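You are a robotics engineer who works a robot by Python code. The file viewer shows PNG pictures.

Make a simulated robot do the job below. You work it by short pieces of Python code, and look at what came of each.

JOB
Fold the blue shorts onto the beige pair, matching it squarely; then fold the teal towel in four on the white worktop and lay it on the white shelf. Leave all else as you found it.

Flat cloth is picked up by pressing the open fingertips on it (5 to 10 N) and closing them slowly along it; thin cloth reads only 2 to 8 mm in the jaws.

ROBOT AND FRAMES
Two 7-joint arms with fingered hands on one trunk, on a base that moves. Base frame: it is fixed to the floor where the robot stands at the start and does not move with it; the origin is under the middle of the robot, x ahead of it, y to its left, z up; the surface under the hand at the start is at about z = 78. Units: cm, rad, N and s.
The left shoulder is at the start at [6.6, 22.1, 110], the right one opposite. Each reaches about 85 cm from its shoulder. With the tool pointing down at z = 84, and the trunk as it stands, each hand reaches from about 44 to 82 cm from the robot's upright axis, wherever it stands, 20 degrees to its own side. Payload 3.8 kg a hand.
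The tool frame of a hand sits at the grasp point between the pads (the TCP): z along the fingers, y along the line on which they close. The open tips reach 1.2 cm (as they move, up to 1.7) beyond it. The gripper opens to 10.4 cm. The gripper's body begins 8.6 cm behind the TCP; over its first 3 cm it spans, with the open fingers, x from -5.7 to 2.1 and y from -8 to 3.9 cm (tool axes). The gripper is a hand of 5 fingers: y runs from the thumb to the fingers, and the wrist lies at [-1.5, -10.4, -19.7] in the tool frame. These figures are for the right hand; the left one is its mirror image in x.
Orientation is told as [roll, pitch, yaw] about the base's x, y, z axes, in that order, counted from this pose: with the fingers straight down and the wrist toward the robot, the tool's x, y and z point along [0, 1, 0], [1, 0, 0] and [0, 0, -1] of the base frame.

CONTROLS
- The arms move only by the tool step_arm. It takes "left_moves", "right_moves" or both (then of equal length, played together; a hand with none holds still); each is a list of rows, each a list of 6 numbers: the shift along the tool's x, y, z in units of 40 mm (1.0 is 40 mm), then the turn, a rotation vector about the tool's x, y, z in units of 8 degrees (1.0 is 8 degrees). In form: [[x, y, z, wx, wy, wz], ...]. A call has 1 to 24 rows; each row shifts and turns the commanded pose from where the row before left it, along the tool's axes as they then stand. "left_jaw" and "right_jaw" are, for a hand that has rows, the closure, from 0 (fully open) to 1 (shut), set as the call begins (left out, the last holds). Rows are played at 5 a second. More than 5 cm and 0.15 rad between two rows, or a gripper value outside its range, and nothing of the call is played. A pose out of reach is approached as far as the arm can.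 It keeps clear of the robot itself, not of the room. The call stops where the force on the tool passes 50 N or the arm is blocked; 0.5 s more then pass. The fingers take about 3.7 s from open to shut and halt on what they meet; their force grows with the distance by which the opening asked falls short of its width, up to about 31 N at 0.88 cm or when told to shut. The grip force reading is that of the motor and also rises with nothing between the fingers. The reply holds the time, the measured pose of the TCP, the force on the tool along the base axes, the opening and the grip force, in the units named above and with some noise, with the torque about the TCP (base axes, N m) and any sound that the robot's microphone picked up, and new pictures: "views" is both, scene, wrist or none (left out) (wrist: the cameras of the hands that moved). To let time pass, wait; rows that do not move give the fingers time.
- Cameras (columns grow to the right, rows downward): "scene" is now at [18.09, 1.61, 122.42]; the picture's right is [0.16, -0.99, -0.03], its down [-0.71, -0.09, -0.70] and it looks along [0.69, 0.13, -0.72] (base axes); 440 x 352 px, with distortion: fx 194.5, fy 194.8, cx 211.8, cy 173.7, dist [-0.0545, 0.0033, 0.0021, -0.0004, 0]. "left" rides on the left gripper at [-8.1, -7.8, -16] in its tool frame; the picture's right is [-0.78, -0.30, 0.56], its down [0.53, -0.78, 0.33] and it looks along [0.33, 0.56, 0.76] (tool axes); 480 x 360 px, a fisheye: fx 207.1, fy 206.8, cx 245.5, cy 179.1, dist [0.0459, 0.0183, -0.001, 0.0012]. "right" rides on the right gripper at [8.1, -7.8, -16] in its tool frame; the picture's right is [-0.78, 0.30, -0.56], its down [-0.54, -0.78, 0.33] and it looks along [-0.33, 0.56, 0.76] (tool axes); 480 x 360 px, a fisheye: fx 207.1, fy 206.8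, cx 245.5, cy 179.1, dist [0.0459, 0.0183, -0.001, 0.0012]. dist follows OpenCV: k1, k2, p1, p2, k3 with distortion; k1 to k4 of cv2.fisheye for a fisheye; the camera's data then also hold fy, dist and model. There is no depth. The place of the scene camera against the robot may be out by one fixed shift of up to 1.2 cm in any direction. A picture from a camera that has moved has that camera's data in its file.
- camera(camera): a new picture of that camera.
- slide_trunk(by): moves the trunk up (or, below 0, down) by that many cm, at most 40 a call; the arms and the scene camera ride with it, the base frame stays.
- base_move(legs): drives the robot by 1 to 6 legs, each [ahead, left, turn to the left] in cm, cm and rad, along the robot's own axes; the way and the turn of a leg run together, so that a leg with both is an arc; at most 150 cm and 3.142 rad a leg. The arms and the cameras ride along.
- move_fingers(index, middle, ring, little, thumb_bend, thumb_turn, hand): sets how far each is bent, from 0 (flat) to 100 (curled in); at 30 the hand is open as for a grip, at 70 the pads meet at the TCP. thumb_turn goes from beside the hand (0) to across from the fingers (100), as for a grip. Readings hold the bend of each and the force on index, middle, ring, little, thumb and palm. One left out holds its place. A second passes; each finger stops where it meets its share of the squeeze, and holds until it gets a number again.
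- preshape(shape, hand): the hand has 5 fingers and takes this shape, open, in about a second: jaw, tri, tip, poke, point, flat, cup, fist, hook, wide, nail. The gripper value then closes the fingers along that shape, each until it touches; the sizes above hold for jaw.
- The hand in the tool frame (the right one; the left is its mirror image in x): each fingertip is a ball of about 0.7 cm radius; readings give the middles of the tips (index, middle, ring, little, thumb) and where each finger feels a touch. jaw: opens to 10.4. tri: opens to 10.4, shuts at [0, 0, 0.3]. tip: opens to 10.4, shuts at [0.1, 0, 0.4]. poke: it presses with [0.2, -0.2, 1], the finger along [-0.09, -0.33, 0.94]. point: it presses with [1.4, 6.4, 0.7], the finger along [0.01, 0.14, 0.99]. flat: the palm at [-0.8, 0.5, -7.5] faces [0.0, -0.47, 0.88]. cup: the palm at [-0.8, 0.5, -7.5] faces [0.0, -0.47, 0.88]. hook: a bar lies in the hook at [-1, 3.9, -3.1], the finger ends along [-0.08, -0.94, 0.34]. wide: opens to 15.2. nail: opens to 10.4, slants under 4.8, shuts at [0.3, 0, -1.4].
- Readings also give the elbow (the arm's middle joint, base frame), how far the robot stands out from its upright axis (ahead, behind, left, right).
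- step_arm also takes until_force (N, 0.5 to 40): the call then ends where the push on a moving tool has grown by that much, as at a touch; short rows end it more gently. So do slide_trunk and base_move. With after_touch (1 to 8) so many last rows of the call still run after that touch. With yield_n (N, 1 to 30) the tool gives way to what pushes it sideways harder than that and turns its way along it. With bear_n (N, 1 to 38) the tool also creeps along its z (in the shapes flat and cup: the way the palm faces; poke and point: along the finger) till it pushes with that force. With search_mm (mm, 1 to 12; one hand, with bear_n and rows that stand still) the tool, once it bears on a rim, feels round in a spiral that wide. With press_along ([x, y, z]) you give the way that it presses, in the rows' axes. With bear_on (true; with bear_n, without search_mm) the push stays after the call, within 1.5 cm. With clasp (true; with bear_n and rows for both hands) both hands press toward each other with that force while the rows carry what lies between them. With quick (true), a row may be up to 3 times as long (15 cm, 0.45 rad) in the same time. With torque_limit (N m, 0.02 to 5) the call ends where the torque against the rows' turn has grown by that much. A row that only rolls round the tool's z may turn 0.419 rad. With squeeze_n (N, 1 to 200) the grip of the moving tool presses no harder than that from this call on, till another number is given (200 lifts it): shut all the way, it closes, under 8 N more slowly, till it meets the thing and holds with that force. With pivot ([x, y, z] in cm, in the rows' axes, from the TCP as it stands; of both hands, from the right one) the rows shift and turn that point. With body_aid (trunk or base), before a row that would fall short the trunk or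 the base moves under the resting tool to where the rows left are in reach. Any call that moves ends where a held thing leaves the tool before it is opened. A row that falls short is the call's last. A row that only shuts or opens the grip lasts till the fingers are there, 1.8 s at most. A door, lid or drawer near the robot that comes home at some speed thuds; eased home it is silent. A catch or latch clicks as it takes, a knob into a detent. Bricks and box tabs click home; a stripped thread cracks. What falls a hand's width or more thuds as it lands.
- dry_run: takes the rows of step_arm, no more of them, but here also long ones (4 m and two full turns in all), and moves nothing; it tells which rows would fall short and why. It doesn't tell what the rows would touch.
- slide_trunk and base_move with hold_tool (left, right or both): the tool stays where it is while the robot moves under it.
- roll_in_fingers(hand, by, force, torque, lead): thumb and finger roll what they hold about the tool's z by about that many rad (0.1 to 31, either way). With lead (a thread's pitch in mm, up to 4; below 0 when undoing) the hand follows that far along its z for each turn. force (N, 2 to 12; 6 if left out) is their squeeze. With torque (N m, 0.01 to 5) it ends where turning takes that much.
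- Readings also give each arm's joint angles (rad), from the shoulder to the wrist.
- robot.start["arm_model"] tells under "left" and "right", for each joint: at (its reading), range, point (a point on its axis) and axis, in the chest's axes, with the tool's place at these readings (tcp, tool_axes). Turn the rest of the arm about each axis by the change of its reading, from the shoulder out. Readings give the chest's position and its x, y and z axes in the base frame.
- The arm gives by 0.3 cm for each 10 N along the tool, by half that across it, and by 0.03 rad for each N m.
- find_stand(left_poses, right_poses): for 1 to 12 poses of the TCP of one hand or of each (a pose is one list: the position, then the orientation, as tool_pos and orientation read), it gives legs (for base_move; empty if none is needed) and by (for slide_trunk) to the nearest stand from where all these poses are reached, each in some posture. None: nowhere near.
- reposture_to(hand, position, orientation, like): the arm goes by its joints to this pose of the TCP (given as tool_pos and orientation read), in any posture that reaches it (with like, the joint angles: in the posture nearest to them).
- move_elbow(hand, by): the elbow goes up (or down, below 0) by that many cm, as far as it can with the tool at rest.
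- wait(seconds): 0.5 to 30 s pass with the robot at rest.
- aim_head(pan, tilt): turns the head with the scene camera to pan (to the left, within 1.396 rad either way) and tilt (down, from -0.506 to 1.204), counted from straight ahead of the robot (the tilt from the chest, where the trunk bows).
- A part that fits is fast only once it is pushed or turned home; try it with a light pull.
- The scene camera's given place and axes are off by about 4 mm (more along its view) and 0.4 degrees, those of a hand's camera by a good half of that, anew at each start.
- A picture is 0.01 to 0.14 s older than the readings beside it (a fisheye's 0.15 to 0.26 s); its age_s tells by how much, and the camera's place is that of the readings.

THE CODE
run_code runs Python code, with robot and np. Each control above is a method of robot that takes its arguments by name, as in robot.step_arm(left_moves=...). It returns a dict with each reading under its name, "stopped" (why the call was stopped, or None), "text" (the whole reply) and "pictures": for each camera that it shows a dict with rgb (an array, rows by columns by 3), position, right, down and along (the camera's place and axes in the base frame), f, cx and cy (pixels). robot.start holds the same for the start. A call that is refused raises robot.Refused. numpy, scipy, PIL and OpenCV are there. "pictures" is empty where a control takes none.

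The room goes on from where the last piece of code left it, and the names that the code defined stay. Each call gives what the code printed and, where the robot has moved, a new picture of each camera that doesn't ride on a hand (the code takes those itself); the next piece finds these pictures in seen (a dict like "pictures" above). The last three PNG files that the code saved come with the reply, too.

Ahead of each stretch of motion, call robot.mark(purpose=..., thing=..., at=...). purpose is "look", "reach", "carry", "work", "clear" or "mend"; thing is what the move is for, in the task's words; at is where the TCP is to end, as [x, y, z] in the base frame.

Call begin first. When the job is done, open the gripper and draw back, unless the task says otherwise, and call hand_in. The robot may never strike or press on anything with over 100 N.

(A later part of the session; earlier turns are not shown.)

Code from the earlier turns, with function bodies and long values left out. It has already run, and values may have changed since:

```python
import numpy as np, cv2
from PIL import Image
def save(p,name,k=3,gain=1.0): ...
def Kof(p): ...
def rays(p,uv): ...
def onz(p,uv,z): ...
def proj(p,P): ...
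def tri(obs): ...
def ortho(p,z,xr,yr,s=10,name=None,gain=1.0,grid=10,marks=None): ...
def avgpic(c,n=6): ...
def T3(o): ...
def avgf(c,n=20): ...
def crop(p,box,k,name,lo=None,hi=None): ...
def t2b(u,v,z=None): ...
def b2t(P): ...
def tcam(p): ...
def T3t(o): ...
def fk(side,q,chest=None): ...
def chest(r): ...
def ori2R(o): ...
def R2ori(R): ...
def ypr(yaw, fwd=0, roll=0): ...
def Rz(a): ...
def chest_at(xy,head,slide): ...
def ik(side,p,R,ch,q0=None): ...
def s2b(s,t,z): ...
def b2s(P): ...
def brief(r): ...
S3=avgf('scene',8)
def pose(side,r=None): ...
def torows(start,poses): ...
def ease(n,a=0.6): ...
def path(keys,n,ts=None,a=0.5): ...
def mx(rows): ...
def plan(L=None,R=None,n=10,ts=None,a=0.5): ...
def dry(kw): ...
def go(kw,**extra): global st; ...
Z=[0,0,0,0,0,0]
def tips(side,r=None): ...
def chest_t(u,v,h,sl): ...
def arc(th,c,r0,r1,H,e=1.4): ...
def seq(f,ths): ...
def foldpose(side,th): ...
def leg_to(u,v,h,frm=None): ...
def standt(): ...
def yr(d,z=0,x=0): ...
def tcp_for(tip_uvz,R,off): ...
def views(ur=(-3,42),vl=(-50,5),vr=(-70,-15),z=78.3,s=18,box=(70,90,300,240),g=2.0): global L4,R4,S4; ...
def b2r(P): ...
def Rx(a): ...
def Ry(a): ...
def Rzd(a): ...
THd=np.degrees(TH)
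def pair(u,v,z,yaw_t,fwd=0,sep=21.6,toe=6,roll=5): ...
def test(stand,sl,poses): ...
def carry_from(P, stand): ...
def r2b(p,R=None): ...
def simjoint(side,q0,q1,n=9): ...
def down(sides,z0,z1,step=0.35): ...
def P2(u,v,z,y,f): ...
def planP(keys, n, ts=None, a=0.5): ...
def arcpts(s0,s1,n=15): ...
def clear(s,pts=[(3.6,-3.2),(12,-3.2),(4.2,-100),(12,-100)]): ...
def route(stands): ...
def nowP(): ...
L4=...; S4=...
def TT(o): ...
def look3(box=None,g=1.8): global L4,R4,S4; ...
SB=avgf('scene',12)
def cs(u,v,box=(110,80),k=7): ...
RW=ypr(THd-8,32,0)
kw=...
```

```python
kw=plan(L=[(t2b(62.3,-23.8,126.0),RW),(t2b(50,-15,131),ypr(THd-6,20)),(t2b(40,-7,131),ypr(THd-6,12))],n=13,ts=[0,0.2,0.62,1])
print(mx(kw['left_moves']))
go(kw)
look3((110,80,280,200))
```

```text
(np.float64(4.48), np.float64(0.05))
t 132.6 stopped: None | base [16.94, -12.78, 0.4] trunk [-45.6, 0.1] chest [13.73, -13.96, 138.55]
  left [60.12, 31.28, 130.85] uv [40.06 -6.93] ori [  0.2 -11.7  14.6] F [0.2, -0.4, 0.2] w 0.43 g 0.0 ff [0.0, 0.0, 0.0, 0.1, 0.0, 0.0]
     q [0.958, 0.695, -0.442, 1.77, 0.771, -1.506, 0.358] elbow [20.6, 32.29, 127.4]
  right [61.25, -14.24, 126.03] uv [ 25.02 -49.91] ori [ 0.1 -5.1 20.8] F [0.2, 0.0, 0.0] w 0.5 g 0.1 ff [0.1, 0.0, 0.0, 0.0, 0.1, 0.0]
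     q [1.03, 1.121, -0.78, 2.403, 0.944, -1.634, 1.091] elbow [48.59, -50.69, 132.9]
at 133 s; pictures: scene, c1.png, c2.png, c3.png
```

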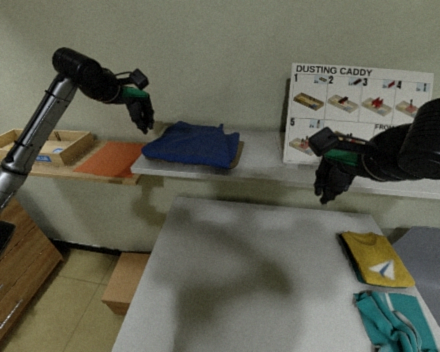

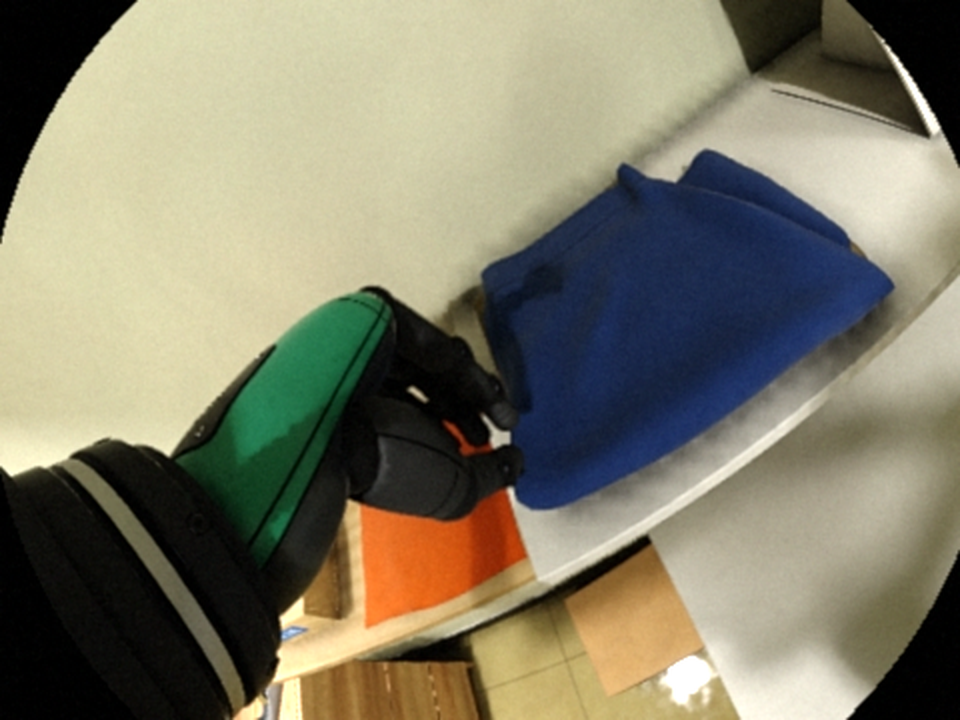

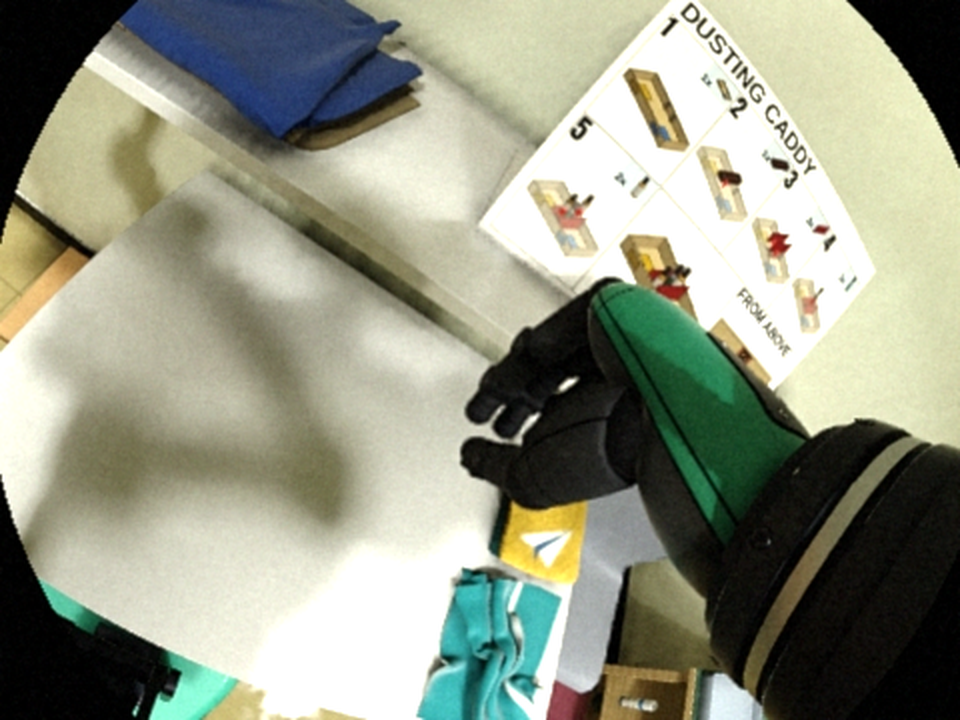

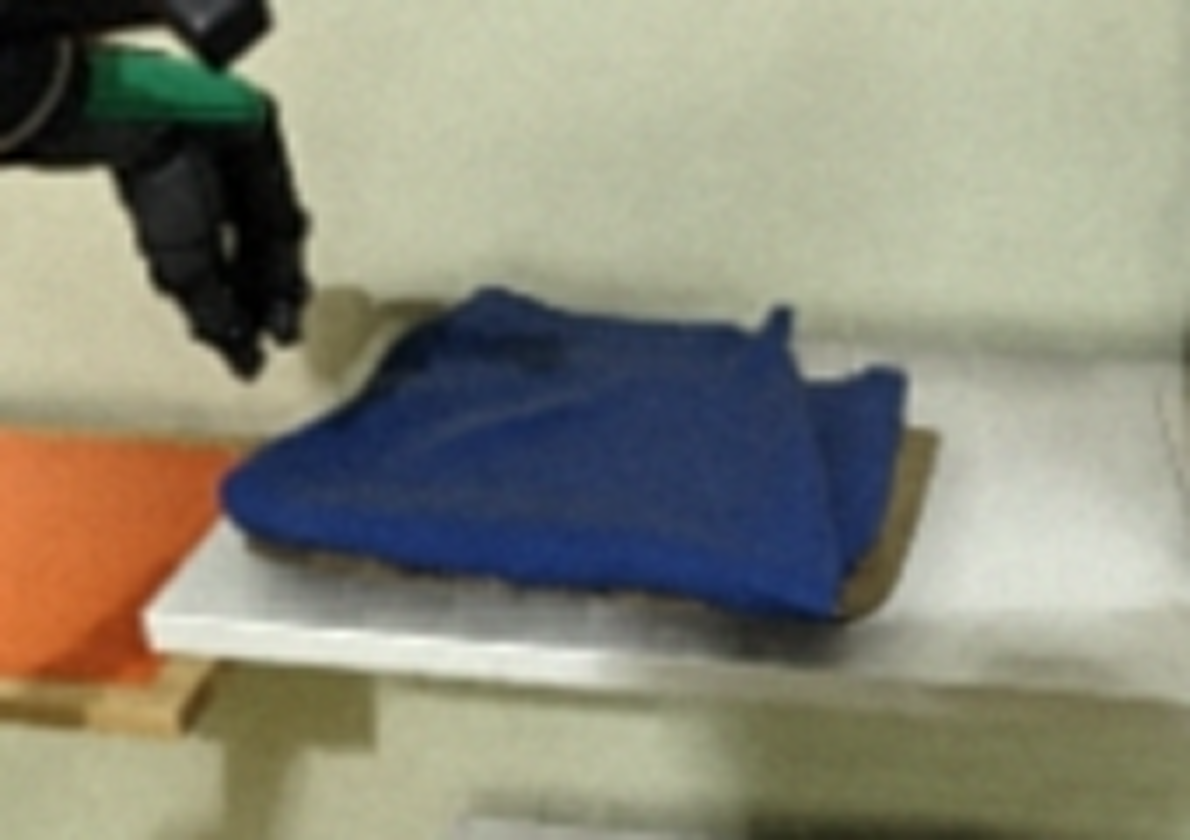

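```python
SN=avgf('scene',10)
a=ortho(tcam(SB),120.0,(32,74),(-40,3),16,None,1.8,grid=0)
b=ortho(tcam(SN),121.6,(32,74),(-40,3),16,None,1.8,grid=0)
c=ortho(tcam(L4),121.6,(32,74),(-40,3),16,None,1.8,grid=0)
hs=cv2.cvtColor(cv2.GaussianBlur(a,(0,0),2),cv2.COLOR_RGB2HSV)
m=((hs[...,0]>12)&(hs[...,0]<32)&(hs[...,1]>85)).astype(np.uint8)
cn=max(cv2.findContours(m,cv2.RETR_EXTERNAL,cv2.CHAIN_APPROX_NONE)[0],key=cv2.contourArea)
for im in (a,b,c): cv2.drawContours(im,[cn],-1,(255,0,0),1)
Image.fromarray(np.hstack([b,c])).save('c1.png')
R4=avgf('right',10)
ortho(tcam(R4),79,(-5,40),(-108,-70),26,'c2.png',1.5,grid=5)
ortho(tcam(S3),79,(-5,40),(-108,-70),26,'c3.png',1.5,grid=5)
```

```text
at 133 s; pictures: c1.png, c2.png, c3.png
```

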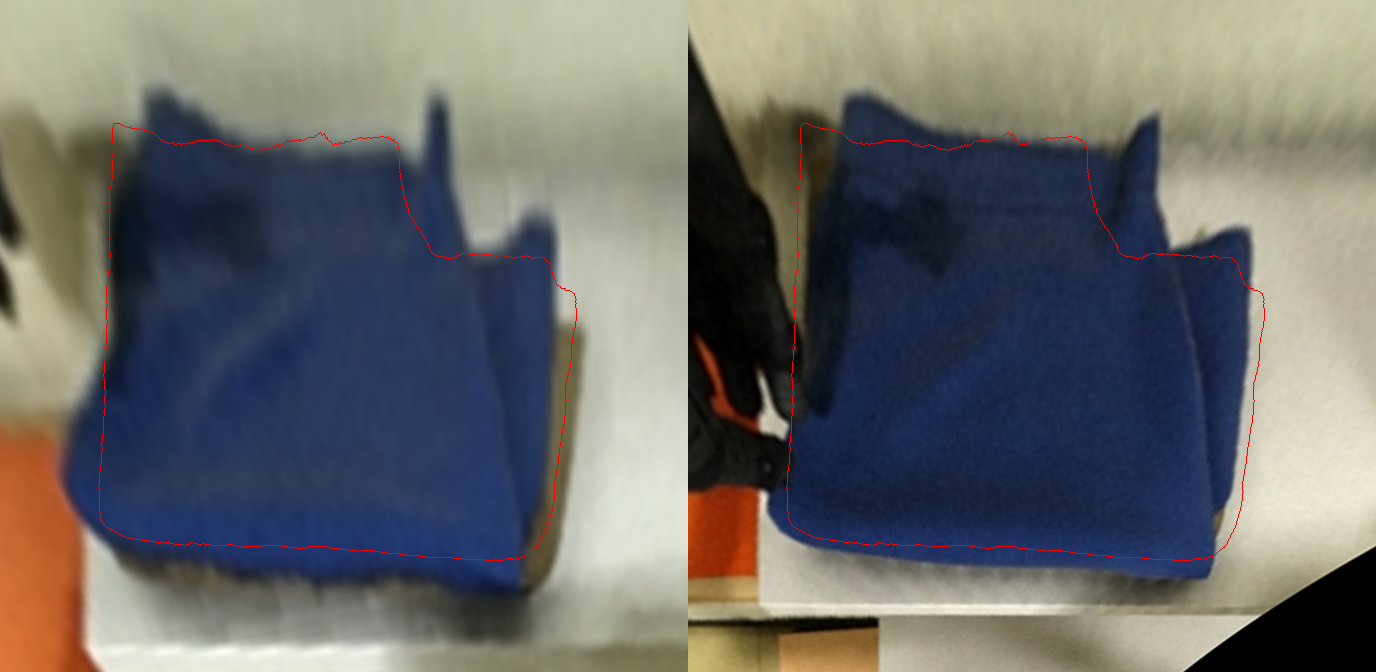

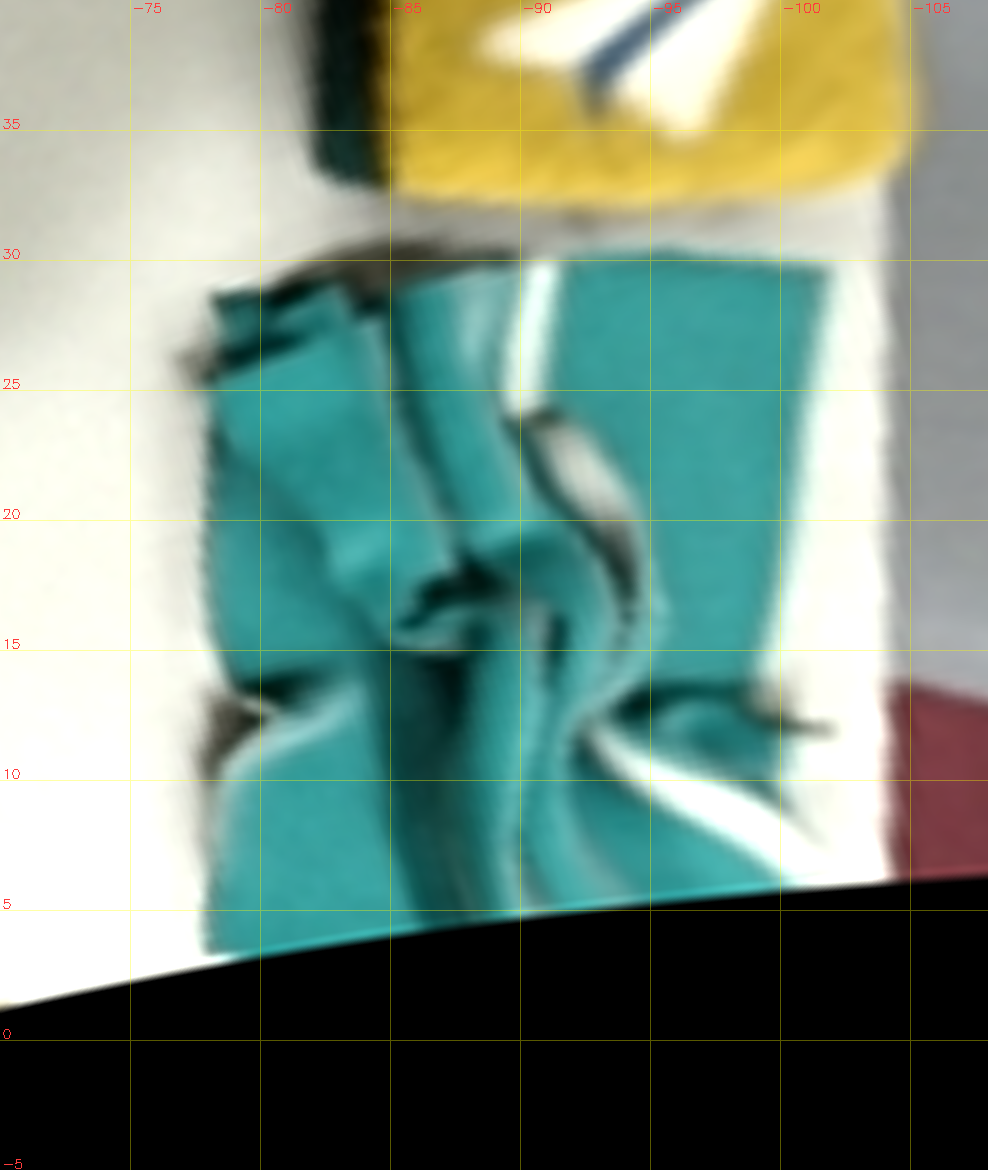

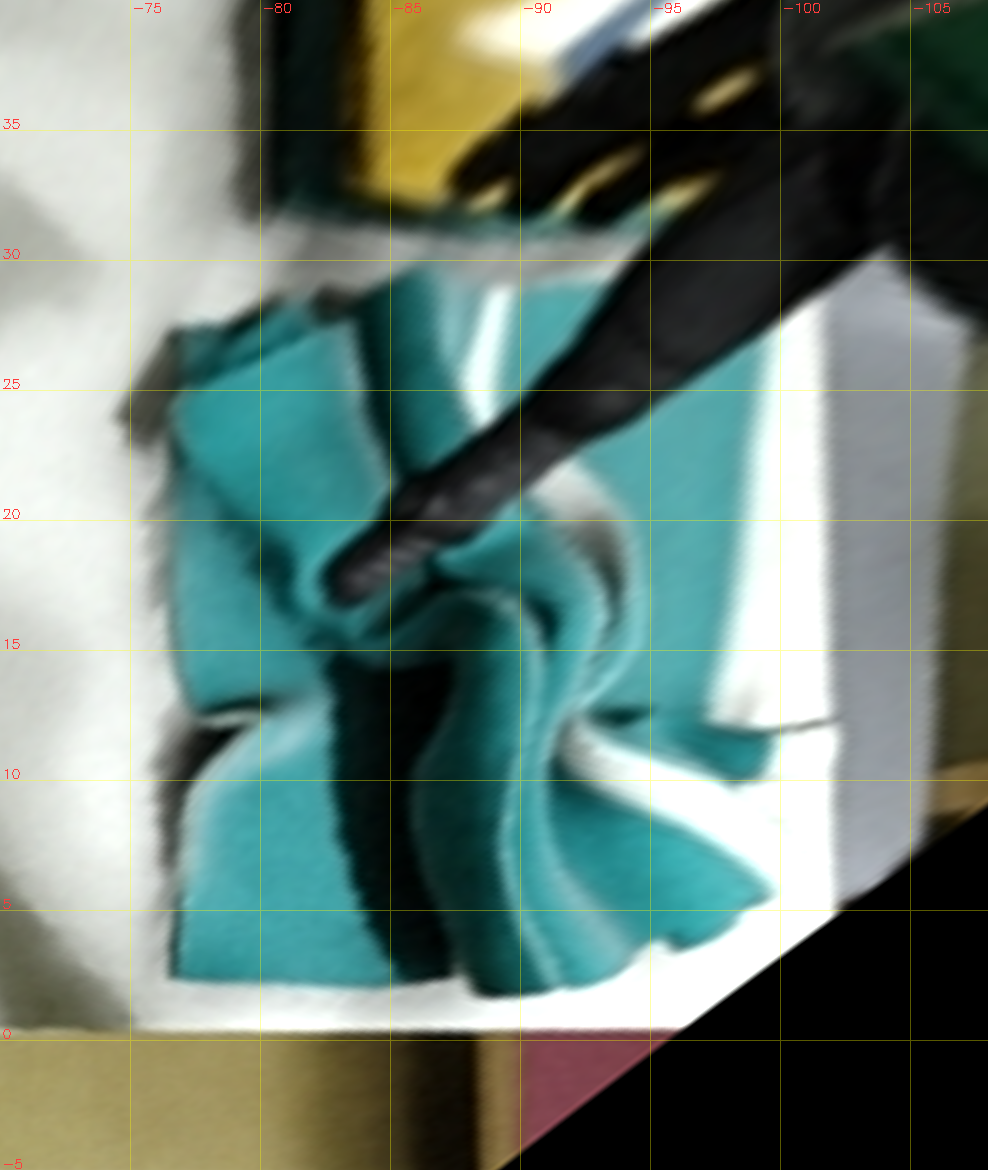

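```python
robot.mark(purpose='reach',thing='teal towel',at=list(t2b(26,-80,80)))
st=robot.base_move(legs=route([(-36.5,-77,0)])); print(standt())
st=robot.slide_trunk(by=-21); brief(st)
L5=avgf('left',6);R5=avgf('right',6);S5=avgf('scene',10)
save(S5,'c1.png',3,1.4)
ortho(tcam(S5),78.4,(-5,40),(-108,-70),24,'c2.png',1.4,grid=5)
ortho(tcam(R5),78.4,(-5,40),(-108,-70),24,'c3.png',1.4,grid=5)
```

```text
[-21.44 -43.72  -0.04] [ 6.  9. 12. 15. 18. 21. 21. 20. 20. 19. 18. 18. 18. 18. 19.]
[-36.44 -78.39   0.5 ]
t 139.9 stopped: None | base [13.82, -62.64, 0.37] trunk [-24.6, 21.0] chest [13.75, -62.43, 117.37]
  left [58.4, -19.91, 110.08] uv [ 20.35 -54.2 ] ori [  0.2 -11.9  12.9] F [0.6, -0.5, 0.0] w 0.43 g 0.1 ff [0.0, 0.1, 0.0, 0.0, 0.0, 0.0]
     q [0.988, 0.665, -0.314, 1.904, 0.74, -1.62, 0.354] elbow [21.4, -17.01, 103.89]
  right [58.17, -65.42, 105.18] uv [  4.05 -96.69] ori [ 0.1 -5.2 19. ] F [0.1, 0.1, -0.3] w 0.5 g 0.1 ff [0.0, 0.0, 0.1, 0.1, 0.0, 0.0]
     q [0.848, 0.969, -0.422, 2.51, 0.871, -1.85, 1.007] elbow [46.91, -98.3, 105.71]
at 140 s; pictures: scene, c1.png, c2.png, c3.png
```

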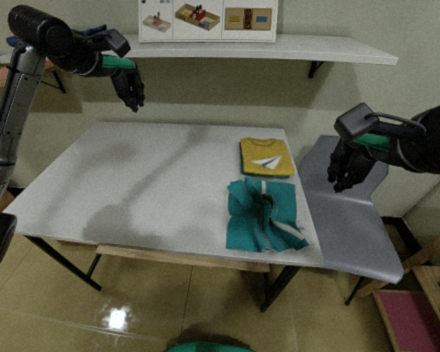

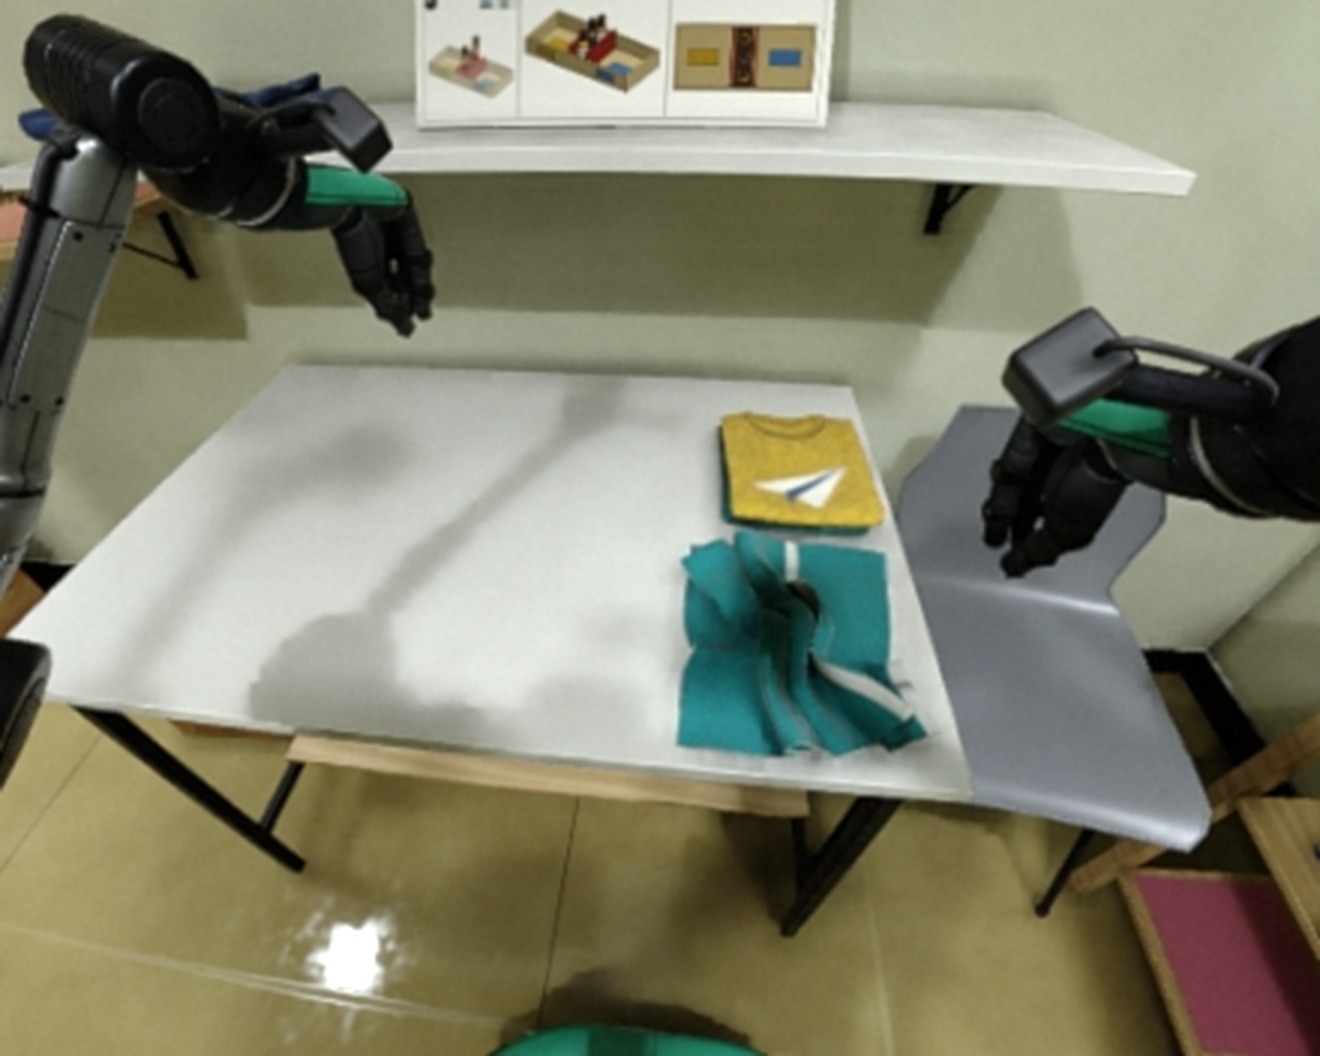

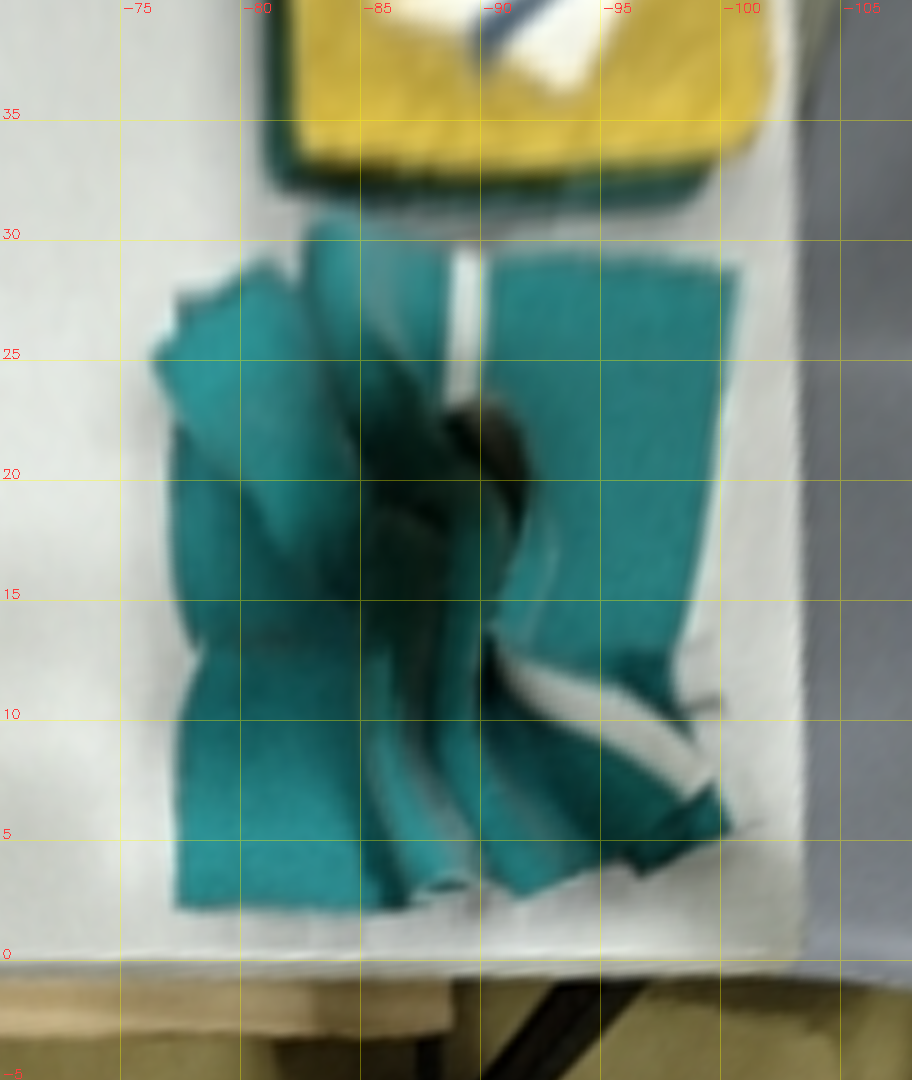

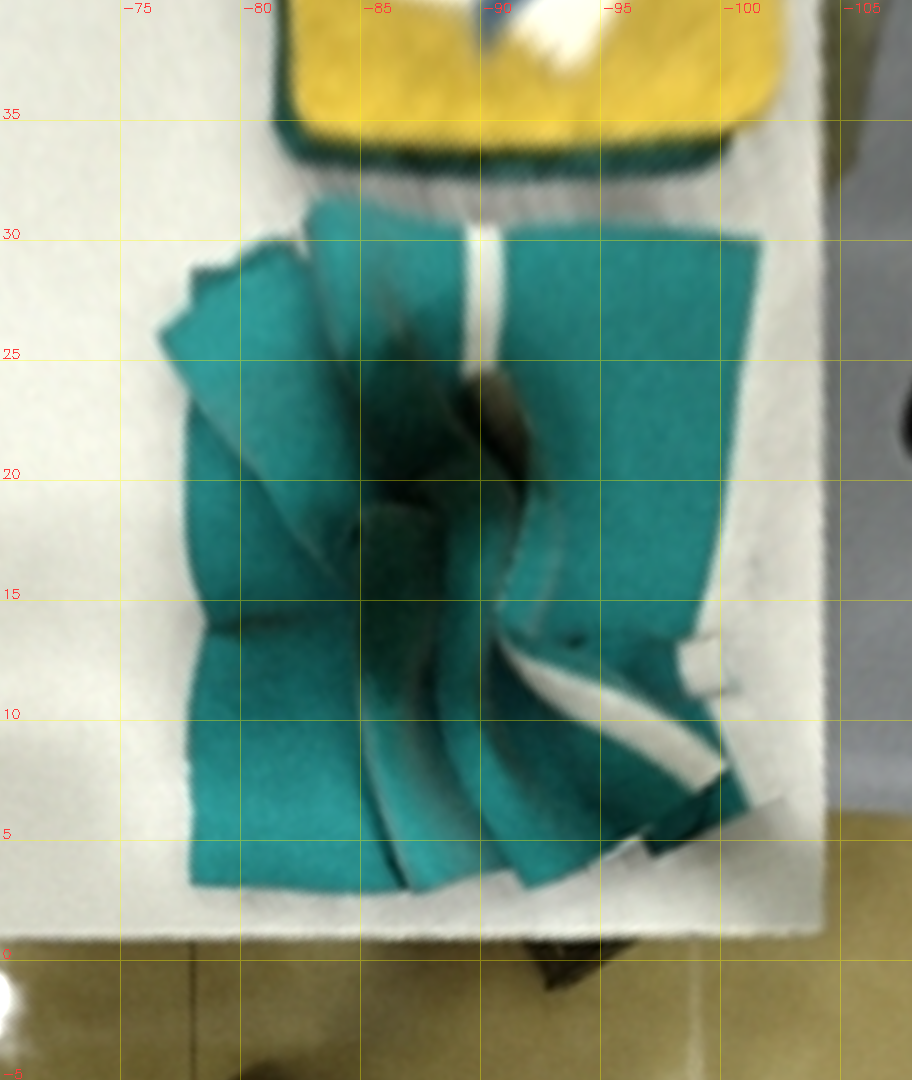

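```python
RTl=ypr(THd-6,0,-3)
robot.mark(purpose='reach',thing='teal towel',at=list(t2b(5.6,-79.3,79.2)))
kw=plan(L=[(t2b(11,-70,92),ypr(THd-6,3,-2)),(t2b(5.6,-79.0,82.5),RTl)],R=[(t2b(7,-102,102),ypr(THd+4,0)),(t2b(8,-104,97),ypr(THd+6,0,3))],n=13,ts=[0,0.6,1])
r=dry(kw)
if r['text'].startswith('every'):
    go(kw,left_jaw=0.69,right_jaw=0.69)
    L5=avgf('left',5);R5=avgf('right',5)
    ortho(tcam(L5),78.3,(-5,32),(-108,-68),24,'c1.png',1.4,grid=5,marks=b2t(tips('left')))
    ortho(tcam(R5),78.3,(-5,32),(-108,-68),24,'c2.png',1.4,grid=5)
```

```text
{'left_moves': (np.float64(4.01), np.float64(0.027)), 'right_moves': (np.float64(1.16), np.float64(0.022))}
every row is in reach
left fingertips at the last pose, as now bent (base frame): [[54.3, -48.6, 82.0], [53.9, -47.0, 81.9], [53.5, -45.4, 82.2], [53.3, -43.7, 83.3], [52.1, -48.6, 82.1]]
right fingertips at the last pose, as now bent (base frame): [[65.0, -69.8, 96.4], [65.8, -71.3, 96.4], [66.7, -72.7, 96.6], [67.5, -74.1, 97.7], [63.5, -71.3, 96.5]]
t 143.4 stopped: None | base [13.82, -62.64, 0.37] trunk [-24.6, 21.0] chest [13.74, -62.43, 117.48]
  left [53.2, -48.27, 82.36] uv [  5.47 -78.9 ] ori [-2.9  0.1 14.8] F [0.0, 0.2, 0.3] w 3.0 g 0.1 ff [0.1, 0.0, 0.1, 0.0, 0.1, 0.0]
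     q [0.525, 0.349, -0.942, 2.054, 0.073, -1.548, 0.923] elbow [18.39, -28.51, 91.79]
  right [64.45, -70.76, 96.72] uv [   8.04 -103.91] ori [ 2.7  0.3 27. ] F [-0.1, 0.0, -0.1] w 3.19 g 0.0 ff [0.0, 0.0, 0.0, 0.0, 0.0, 0.0]
     q [0.367, 1.258, -0.18, 2.295, 1.028, -1.299, 0.693] elbow [40.49, -105.42, 108.61]
at 143 s; pictures: scene, c1.png, c2.png
```

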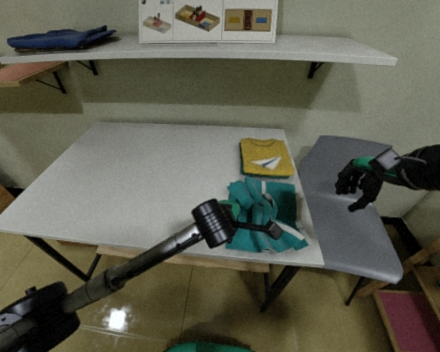

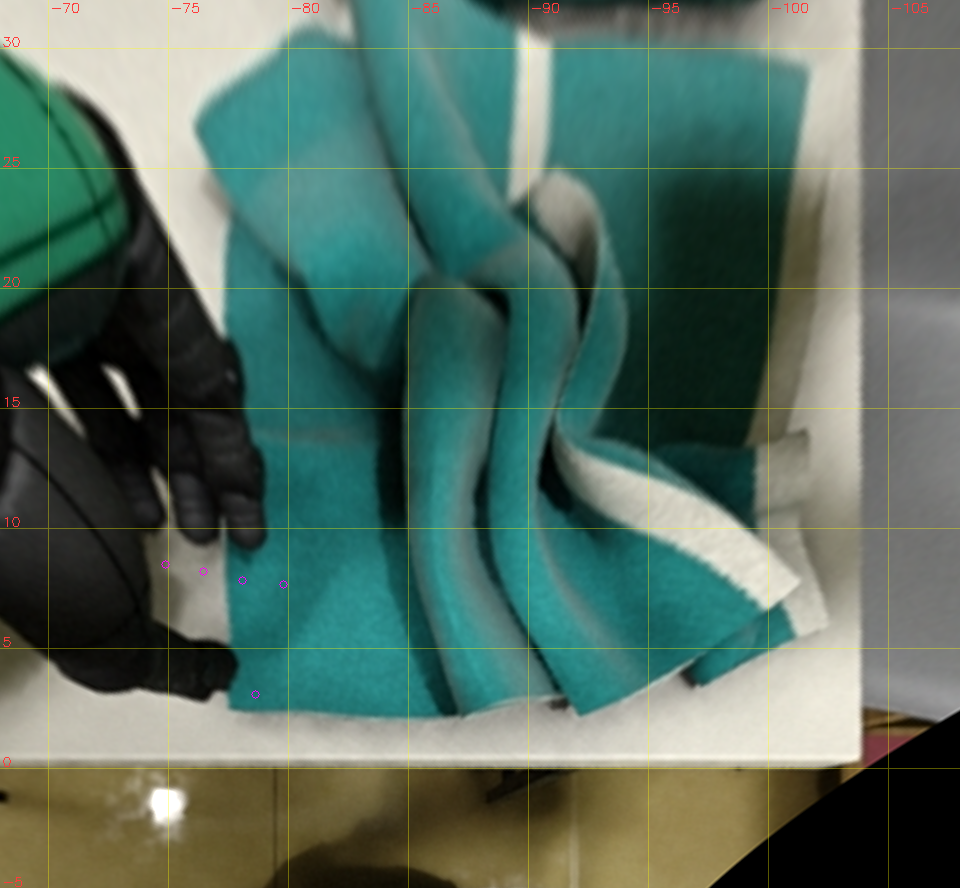

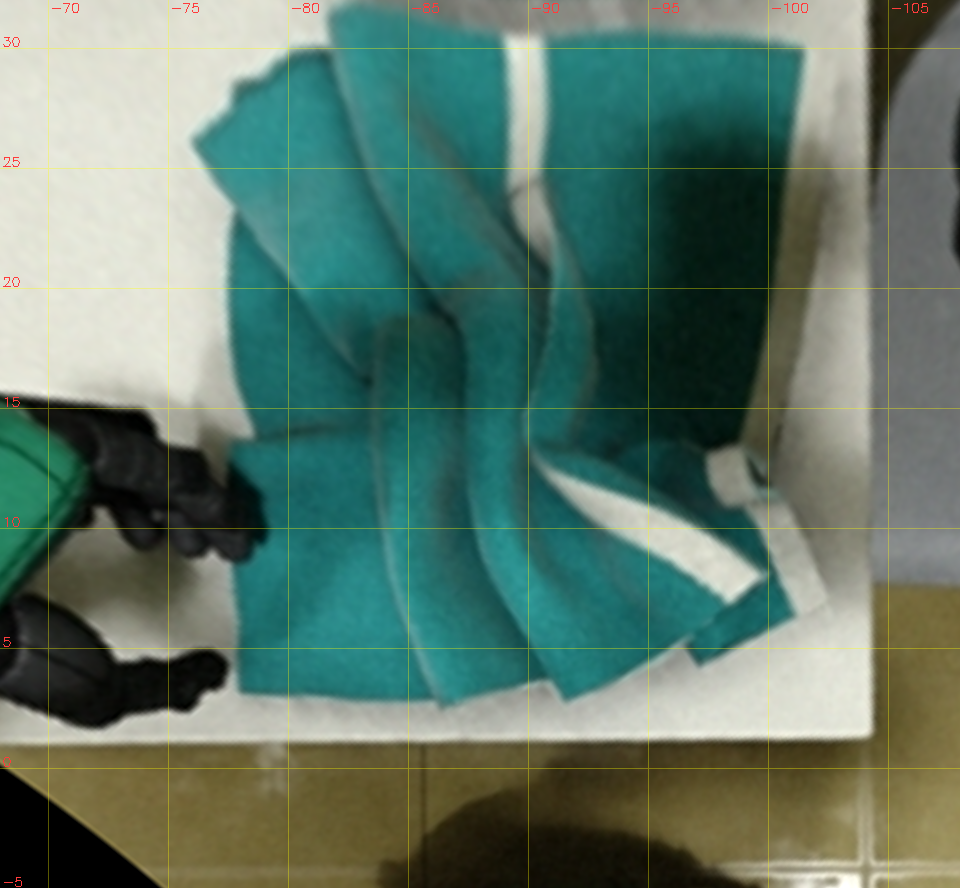

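```python
def press(targets,z0=80.0,z1=78.4,F=7,nclose=8):
    kw={}
    for s,(u,v,R) in targets.items():
        p0=pose(s); ps=path([p0,(t2b(u,v,z0),R)],3,a=0)+[(t2b(u,v,z),R) for z in np.arange(z0-0.35,z1,-0.35)]
        kw[s+'_moves']=torows(p0,ps)
    go(kw,until_force=4)
    go({s+'_moves':[Z]*3 for s in targets},bear_n=F)
    go({s+'_moves':[Z]*nclose for s in targets},bear_n=F,**{s+'_jaw':1.0 for s in targets})
press({'left':(5.8,-79.6,RTl)})
L5=avgf('left',4); save(L5,'c1.png',3,1.5)
```

```text
t 145.7 stopped: stopped in row 7 (left hand): the force on the tool changed by as much as was asked; the commanded pose now lies on the row's line, as far along as the tool got | base [13.82, -62.64, 0.37] trunk [-24.7, 21.0] chest [13.71, -62.44, 117.48]
  left [53.82, -48.84, 79.48] uv [  5.84 -79.65] ori [-2.8  0.  14.8] F [0.3, -0.1, 1.9] w 3.05 g 0.0 ff [0.0, 0.0, 0.0, 0.0, 0.0, 0.0]
     q [0.503, 0.333, -0.969, 1.976, 0.033, -1.468, 0.937] elbow [18.1, -29.19, 91.38]
  right [64.43, -70.76, 96.73] uv [   8.02 -103.9 ] ori [ 2.7  0.3 27. ] F [0.0, 0.1, 0.0] w 3.19 g 0.1 ff [0.0, 0.0, 0.1, 0.0, 0.1, 0.1]
     q [0.367, 1.258, -0.18, 2.295, 1.028, -1.299, 0.693] elbow [40.49, -105.42, 108.61]
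t 146.8 stopped: None | base [13.82, -62.64, 0.37] trunk [-24.7, 21.0] chest [13.69, -62.45, 117.48]
  left [53.81, -48.81, 79.38] uv [  5.85 -79.62] ori [-2.9 -0.2 14.8] F [0.2, 0.4, 5.9] w 3.38 g 0.0 ff [0.1, 0.0, 0.1, 0.1, 0.0, 0.0]
     q [0.499, 0.335, -0.969, 1.976, 0.028, -1.461, 0.939] elbow [18.01, -29.19, 91.28]
  right [64.41, -70.76, 96.74] uv [   8.  -103.9] ori [ 2.7  0.3 27. ] F [0.0, 0.1, -0.1] w 3.19 g 0.1 ff [0.0, 0.0, 0.1, 0.1, 0.1, 0.0]
     q [0.367, 1.258, -0.18, 2.295, 1.028, -1.299, 0.693] elbow [40.49, -105.42, 108.61]
t 150.3 stopped: None | base [13.82, -62.64, 0.37] trunk [-24.7, 21.0] chest [13.69, -62.45, 117.45]
  left [53.73, -48.82, 79.39] uv [  5.77 -79.6 ] ori [-2.9  0.  14.8] F [-1.2, 0.9, 7.1] w 0.0 g 31.1 ff [0.1, 0.0, 0.0, 0.0, 0.0, 0.0]
     q [0.499, 0.335, -0.967, 1.976, 0.031, -1.464, 0.939] elbow [17.91, -29.19, 91.3]
  right [64.38, -70.76, 96.75] uv [   7.97 -103.89] ori [ 2.7  0.3 27. ] F [0.0, 0.0, 0.0] w 3.19 g 0.0 ff [0.1, 0.1, 0.1, 0.1, 0.0, 0.0]
     q [0.367, 1.258, -0.18, 2.295, 1.028, -1.299, 0.693] elbow [40.49, -105.42, 108.61]
at 150 s; pictures: scene, c1.png
```

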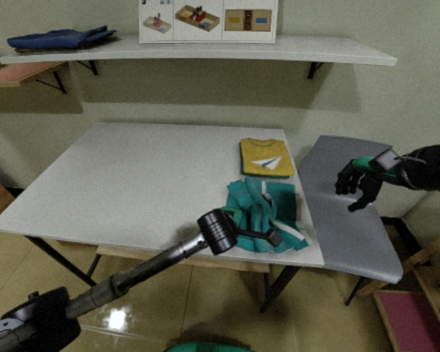

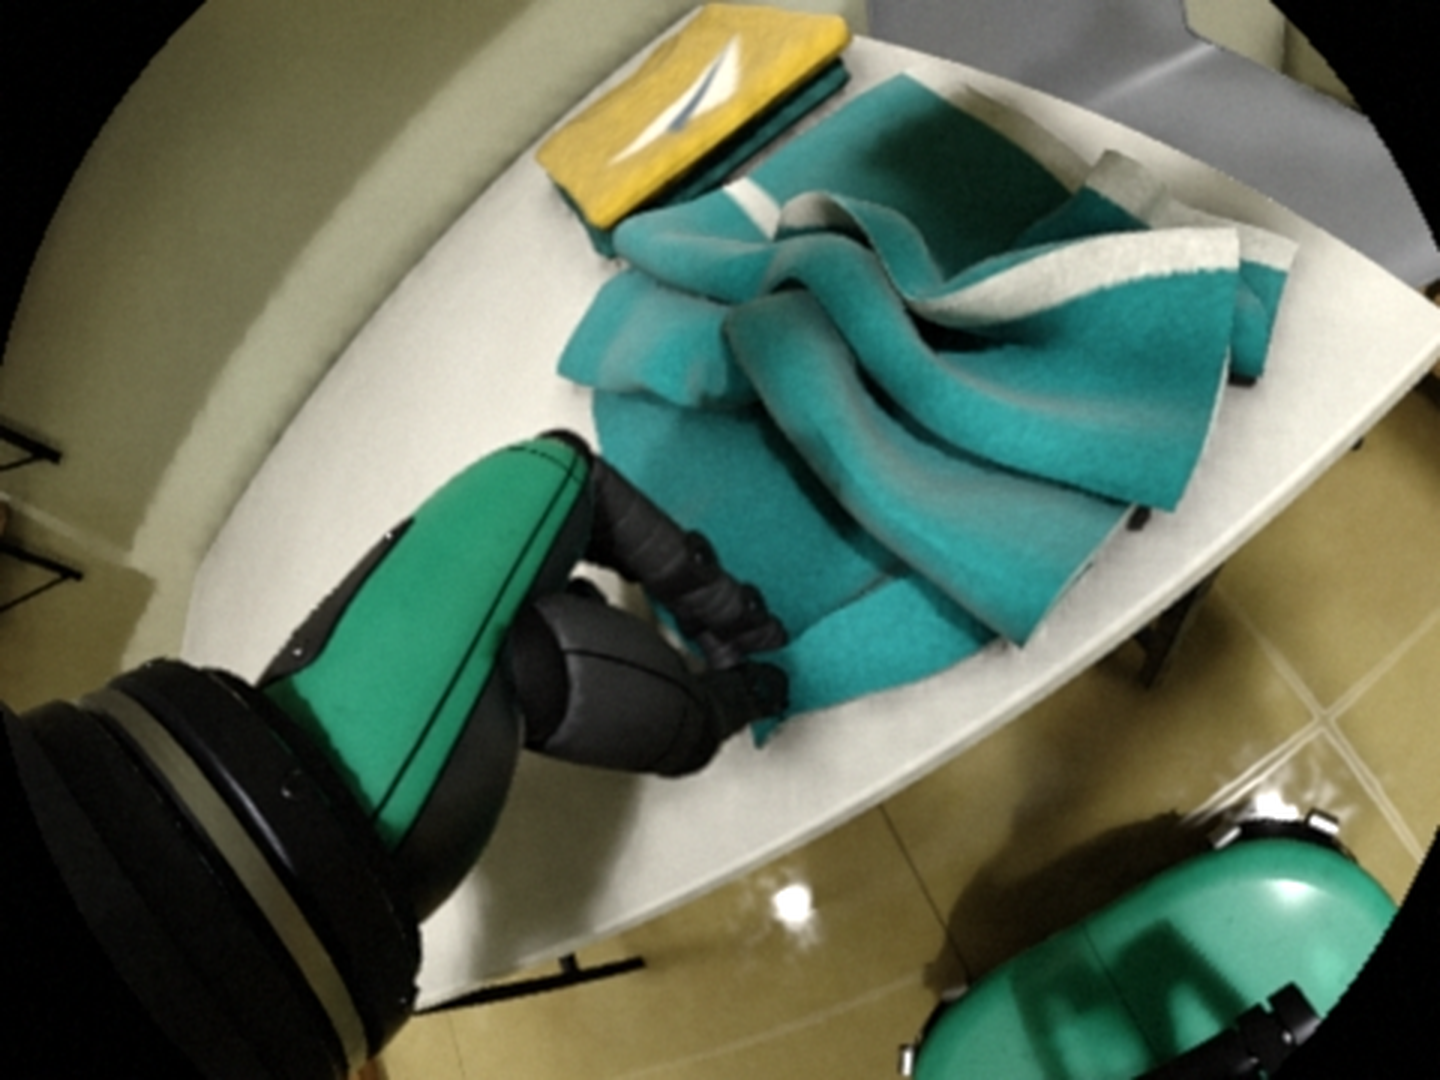

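```python
robot.mark(purpose='work',thing='teal towel',at=list(t2b(6.5,-47,82)))
kw=plan(L=[(t2b(6,-76,82),RTl),(t2b(6.5,-47,82),ypr(THd-3,0,-3))],n=16,ts=[0,0.13,1],a=0.5)
r=dry(kw)
go(kw)
def tviews(ur=(-5,45),vr=(-108,-35),s=16,g=1.4,z=78.3,cams=('scene','right','left')):
    global L5,R5,S5
    L5=avgf('left',4);R5=avgf('right',4);S5=avgf('scene',8)
    for i,c in enumerate(cams):
        ortho(tcam({'scene':S5,'left':L5,'right':R5}[c]),z,ur,vr,s,f'c{i+1}.png',g,grid=5)
tviews()
```

```text
{'left_moves': (np.float64(2.63), np.float64(0.005))}
every row is in reach
left fingertips at the last pose, as now bent (base frame): [[43.7, -18.6, 81.2], [43.2, -17.3, 81.2], [42.2, -15.3, 81.5], [41.9, -13.8, 82.6], [42.2, -18.4, 81.4]]
t 153.9 stopped: None | base [13.82, -62.64, 0.37] trunk [-24.7, 21.0] chest [13.75, -62.42, 117.41]
  left [43.11, -17.99, 81.67] uv [  6.73 -47.  ] ori [-3.3  0.  17.4] F [0.2, -0.1, 0.3] w 0.0 g 30.4 ff [0.0, 0.0, 0.0, 0.1, 0.0, 0.0]
     q [0.005, 1.342, -0.291, 2.129, 0.763, -0.808, 0.763] elbow [0.8, -13.39, 109.3]
  right [64.43, -70.74, 96.73] uv [   8.03 -103.88] ori [ 2.7  0.3 27. ] F [-0.3, 0.1, -0.1] w 3.19 g 0.1 ff [0.1, 0.0, 0.1, 0.0, 0.0, 0.0]
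     q [0.367, 1.258, -0.18, 2.297, 1.028, -1.299, 0.693] elbow [40.52, -105.4, 108.5]
at 154 s; pictures: scene, c1.png, c2.png, c3.png
```

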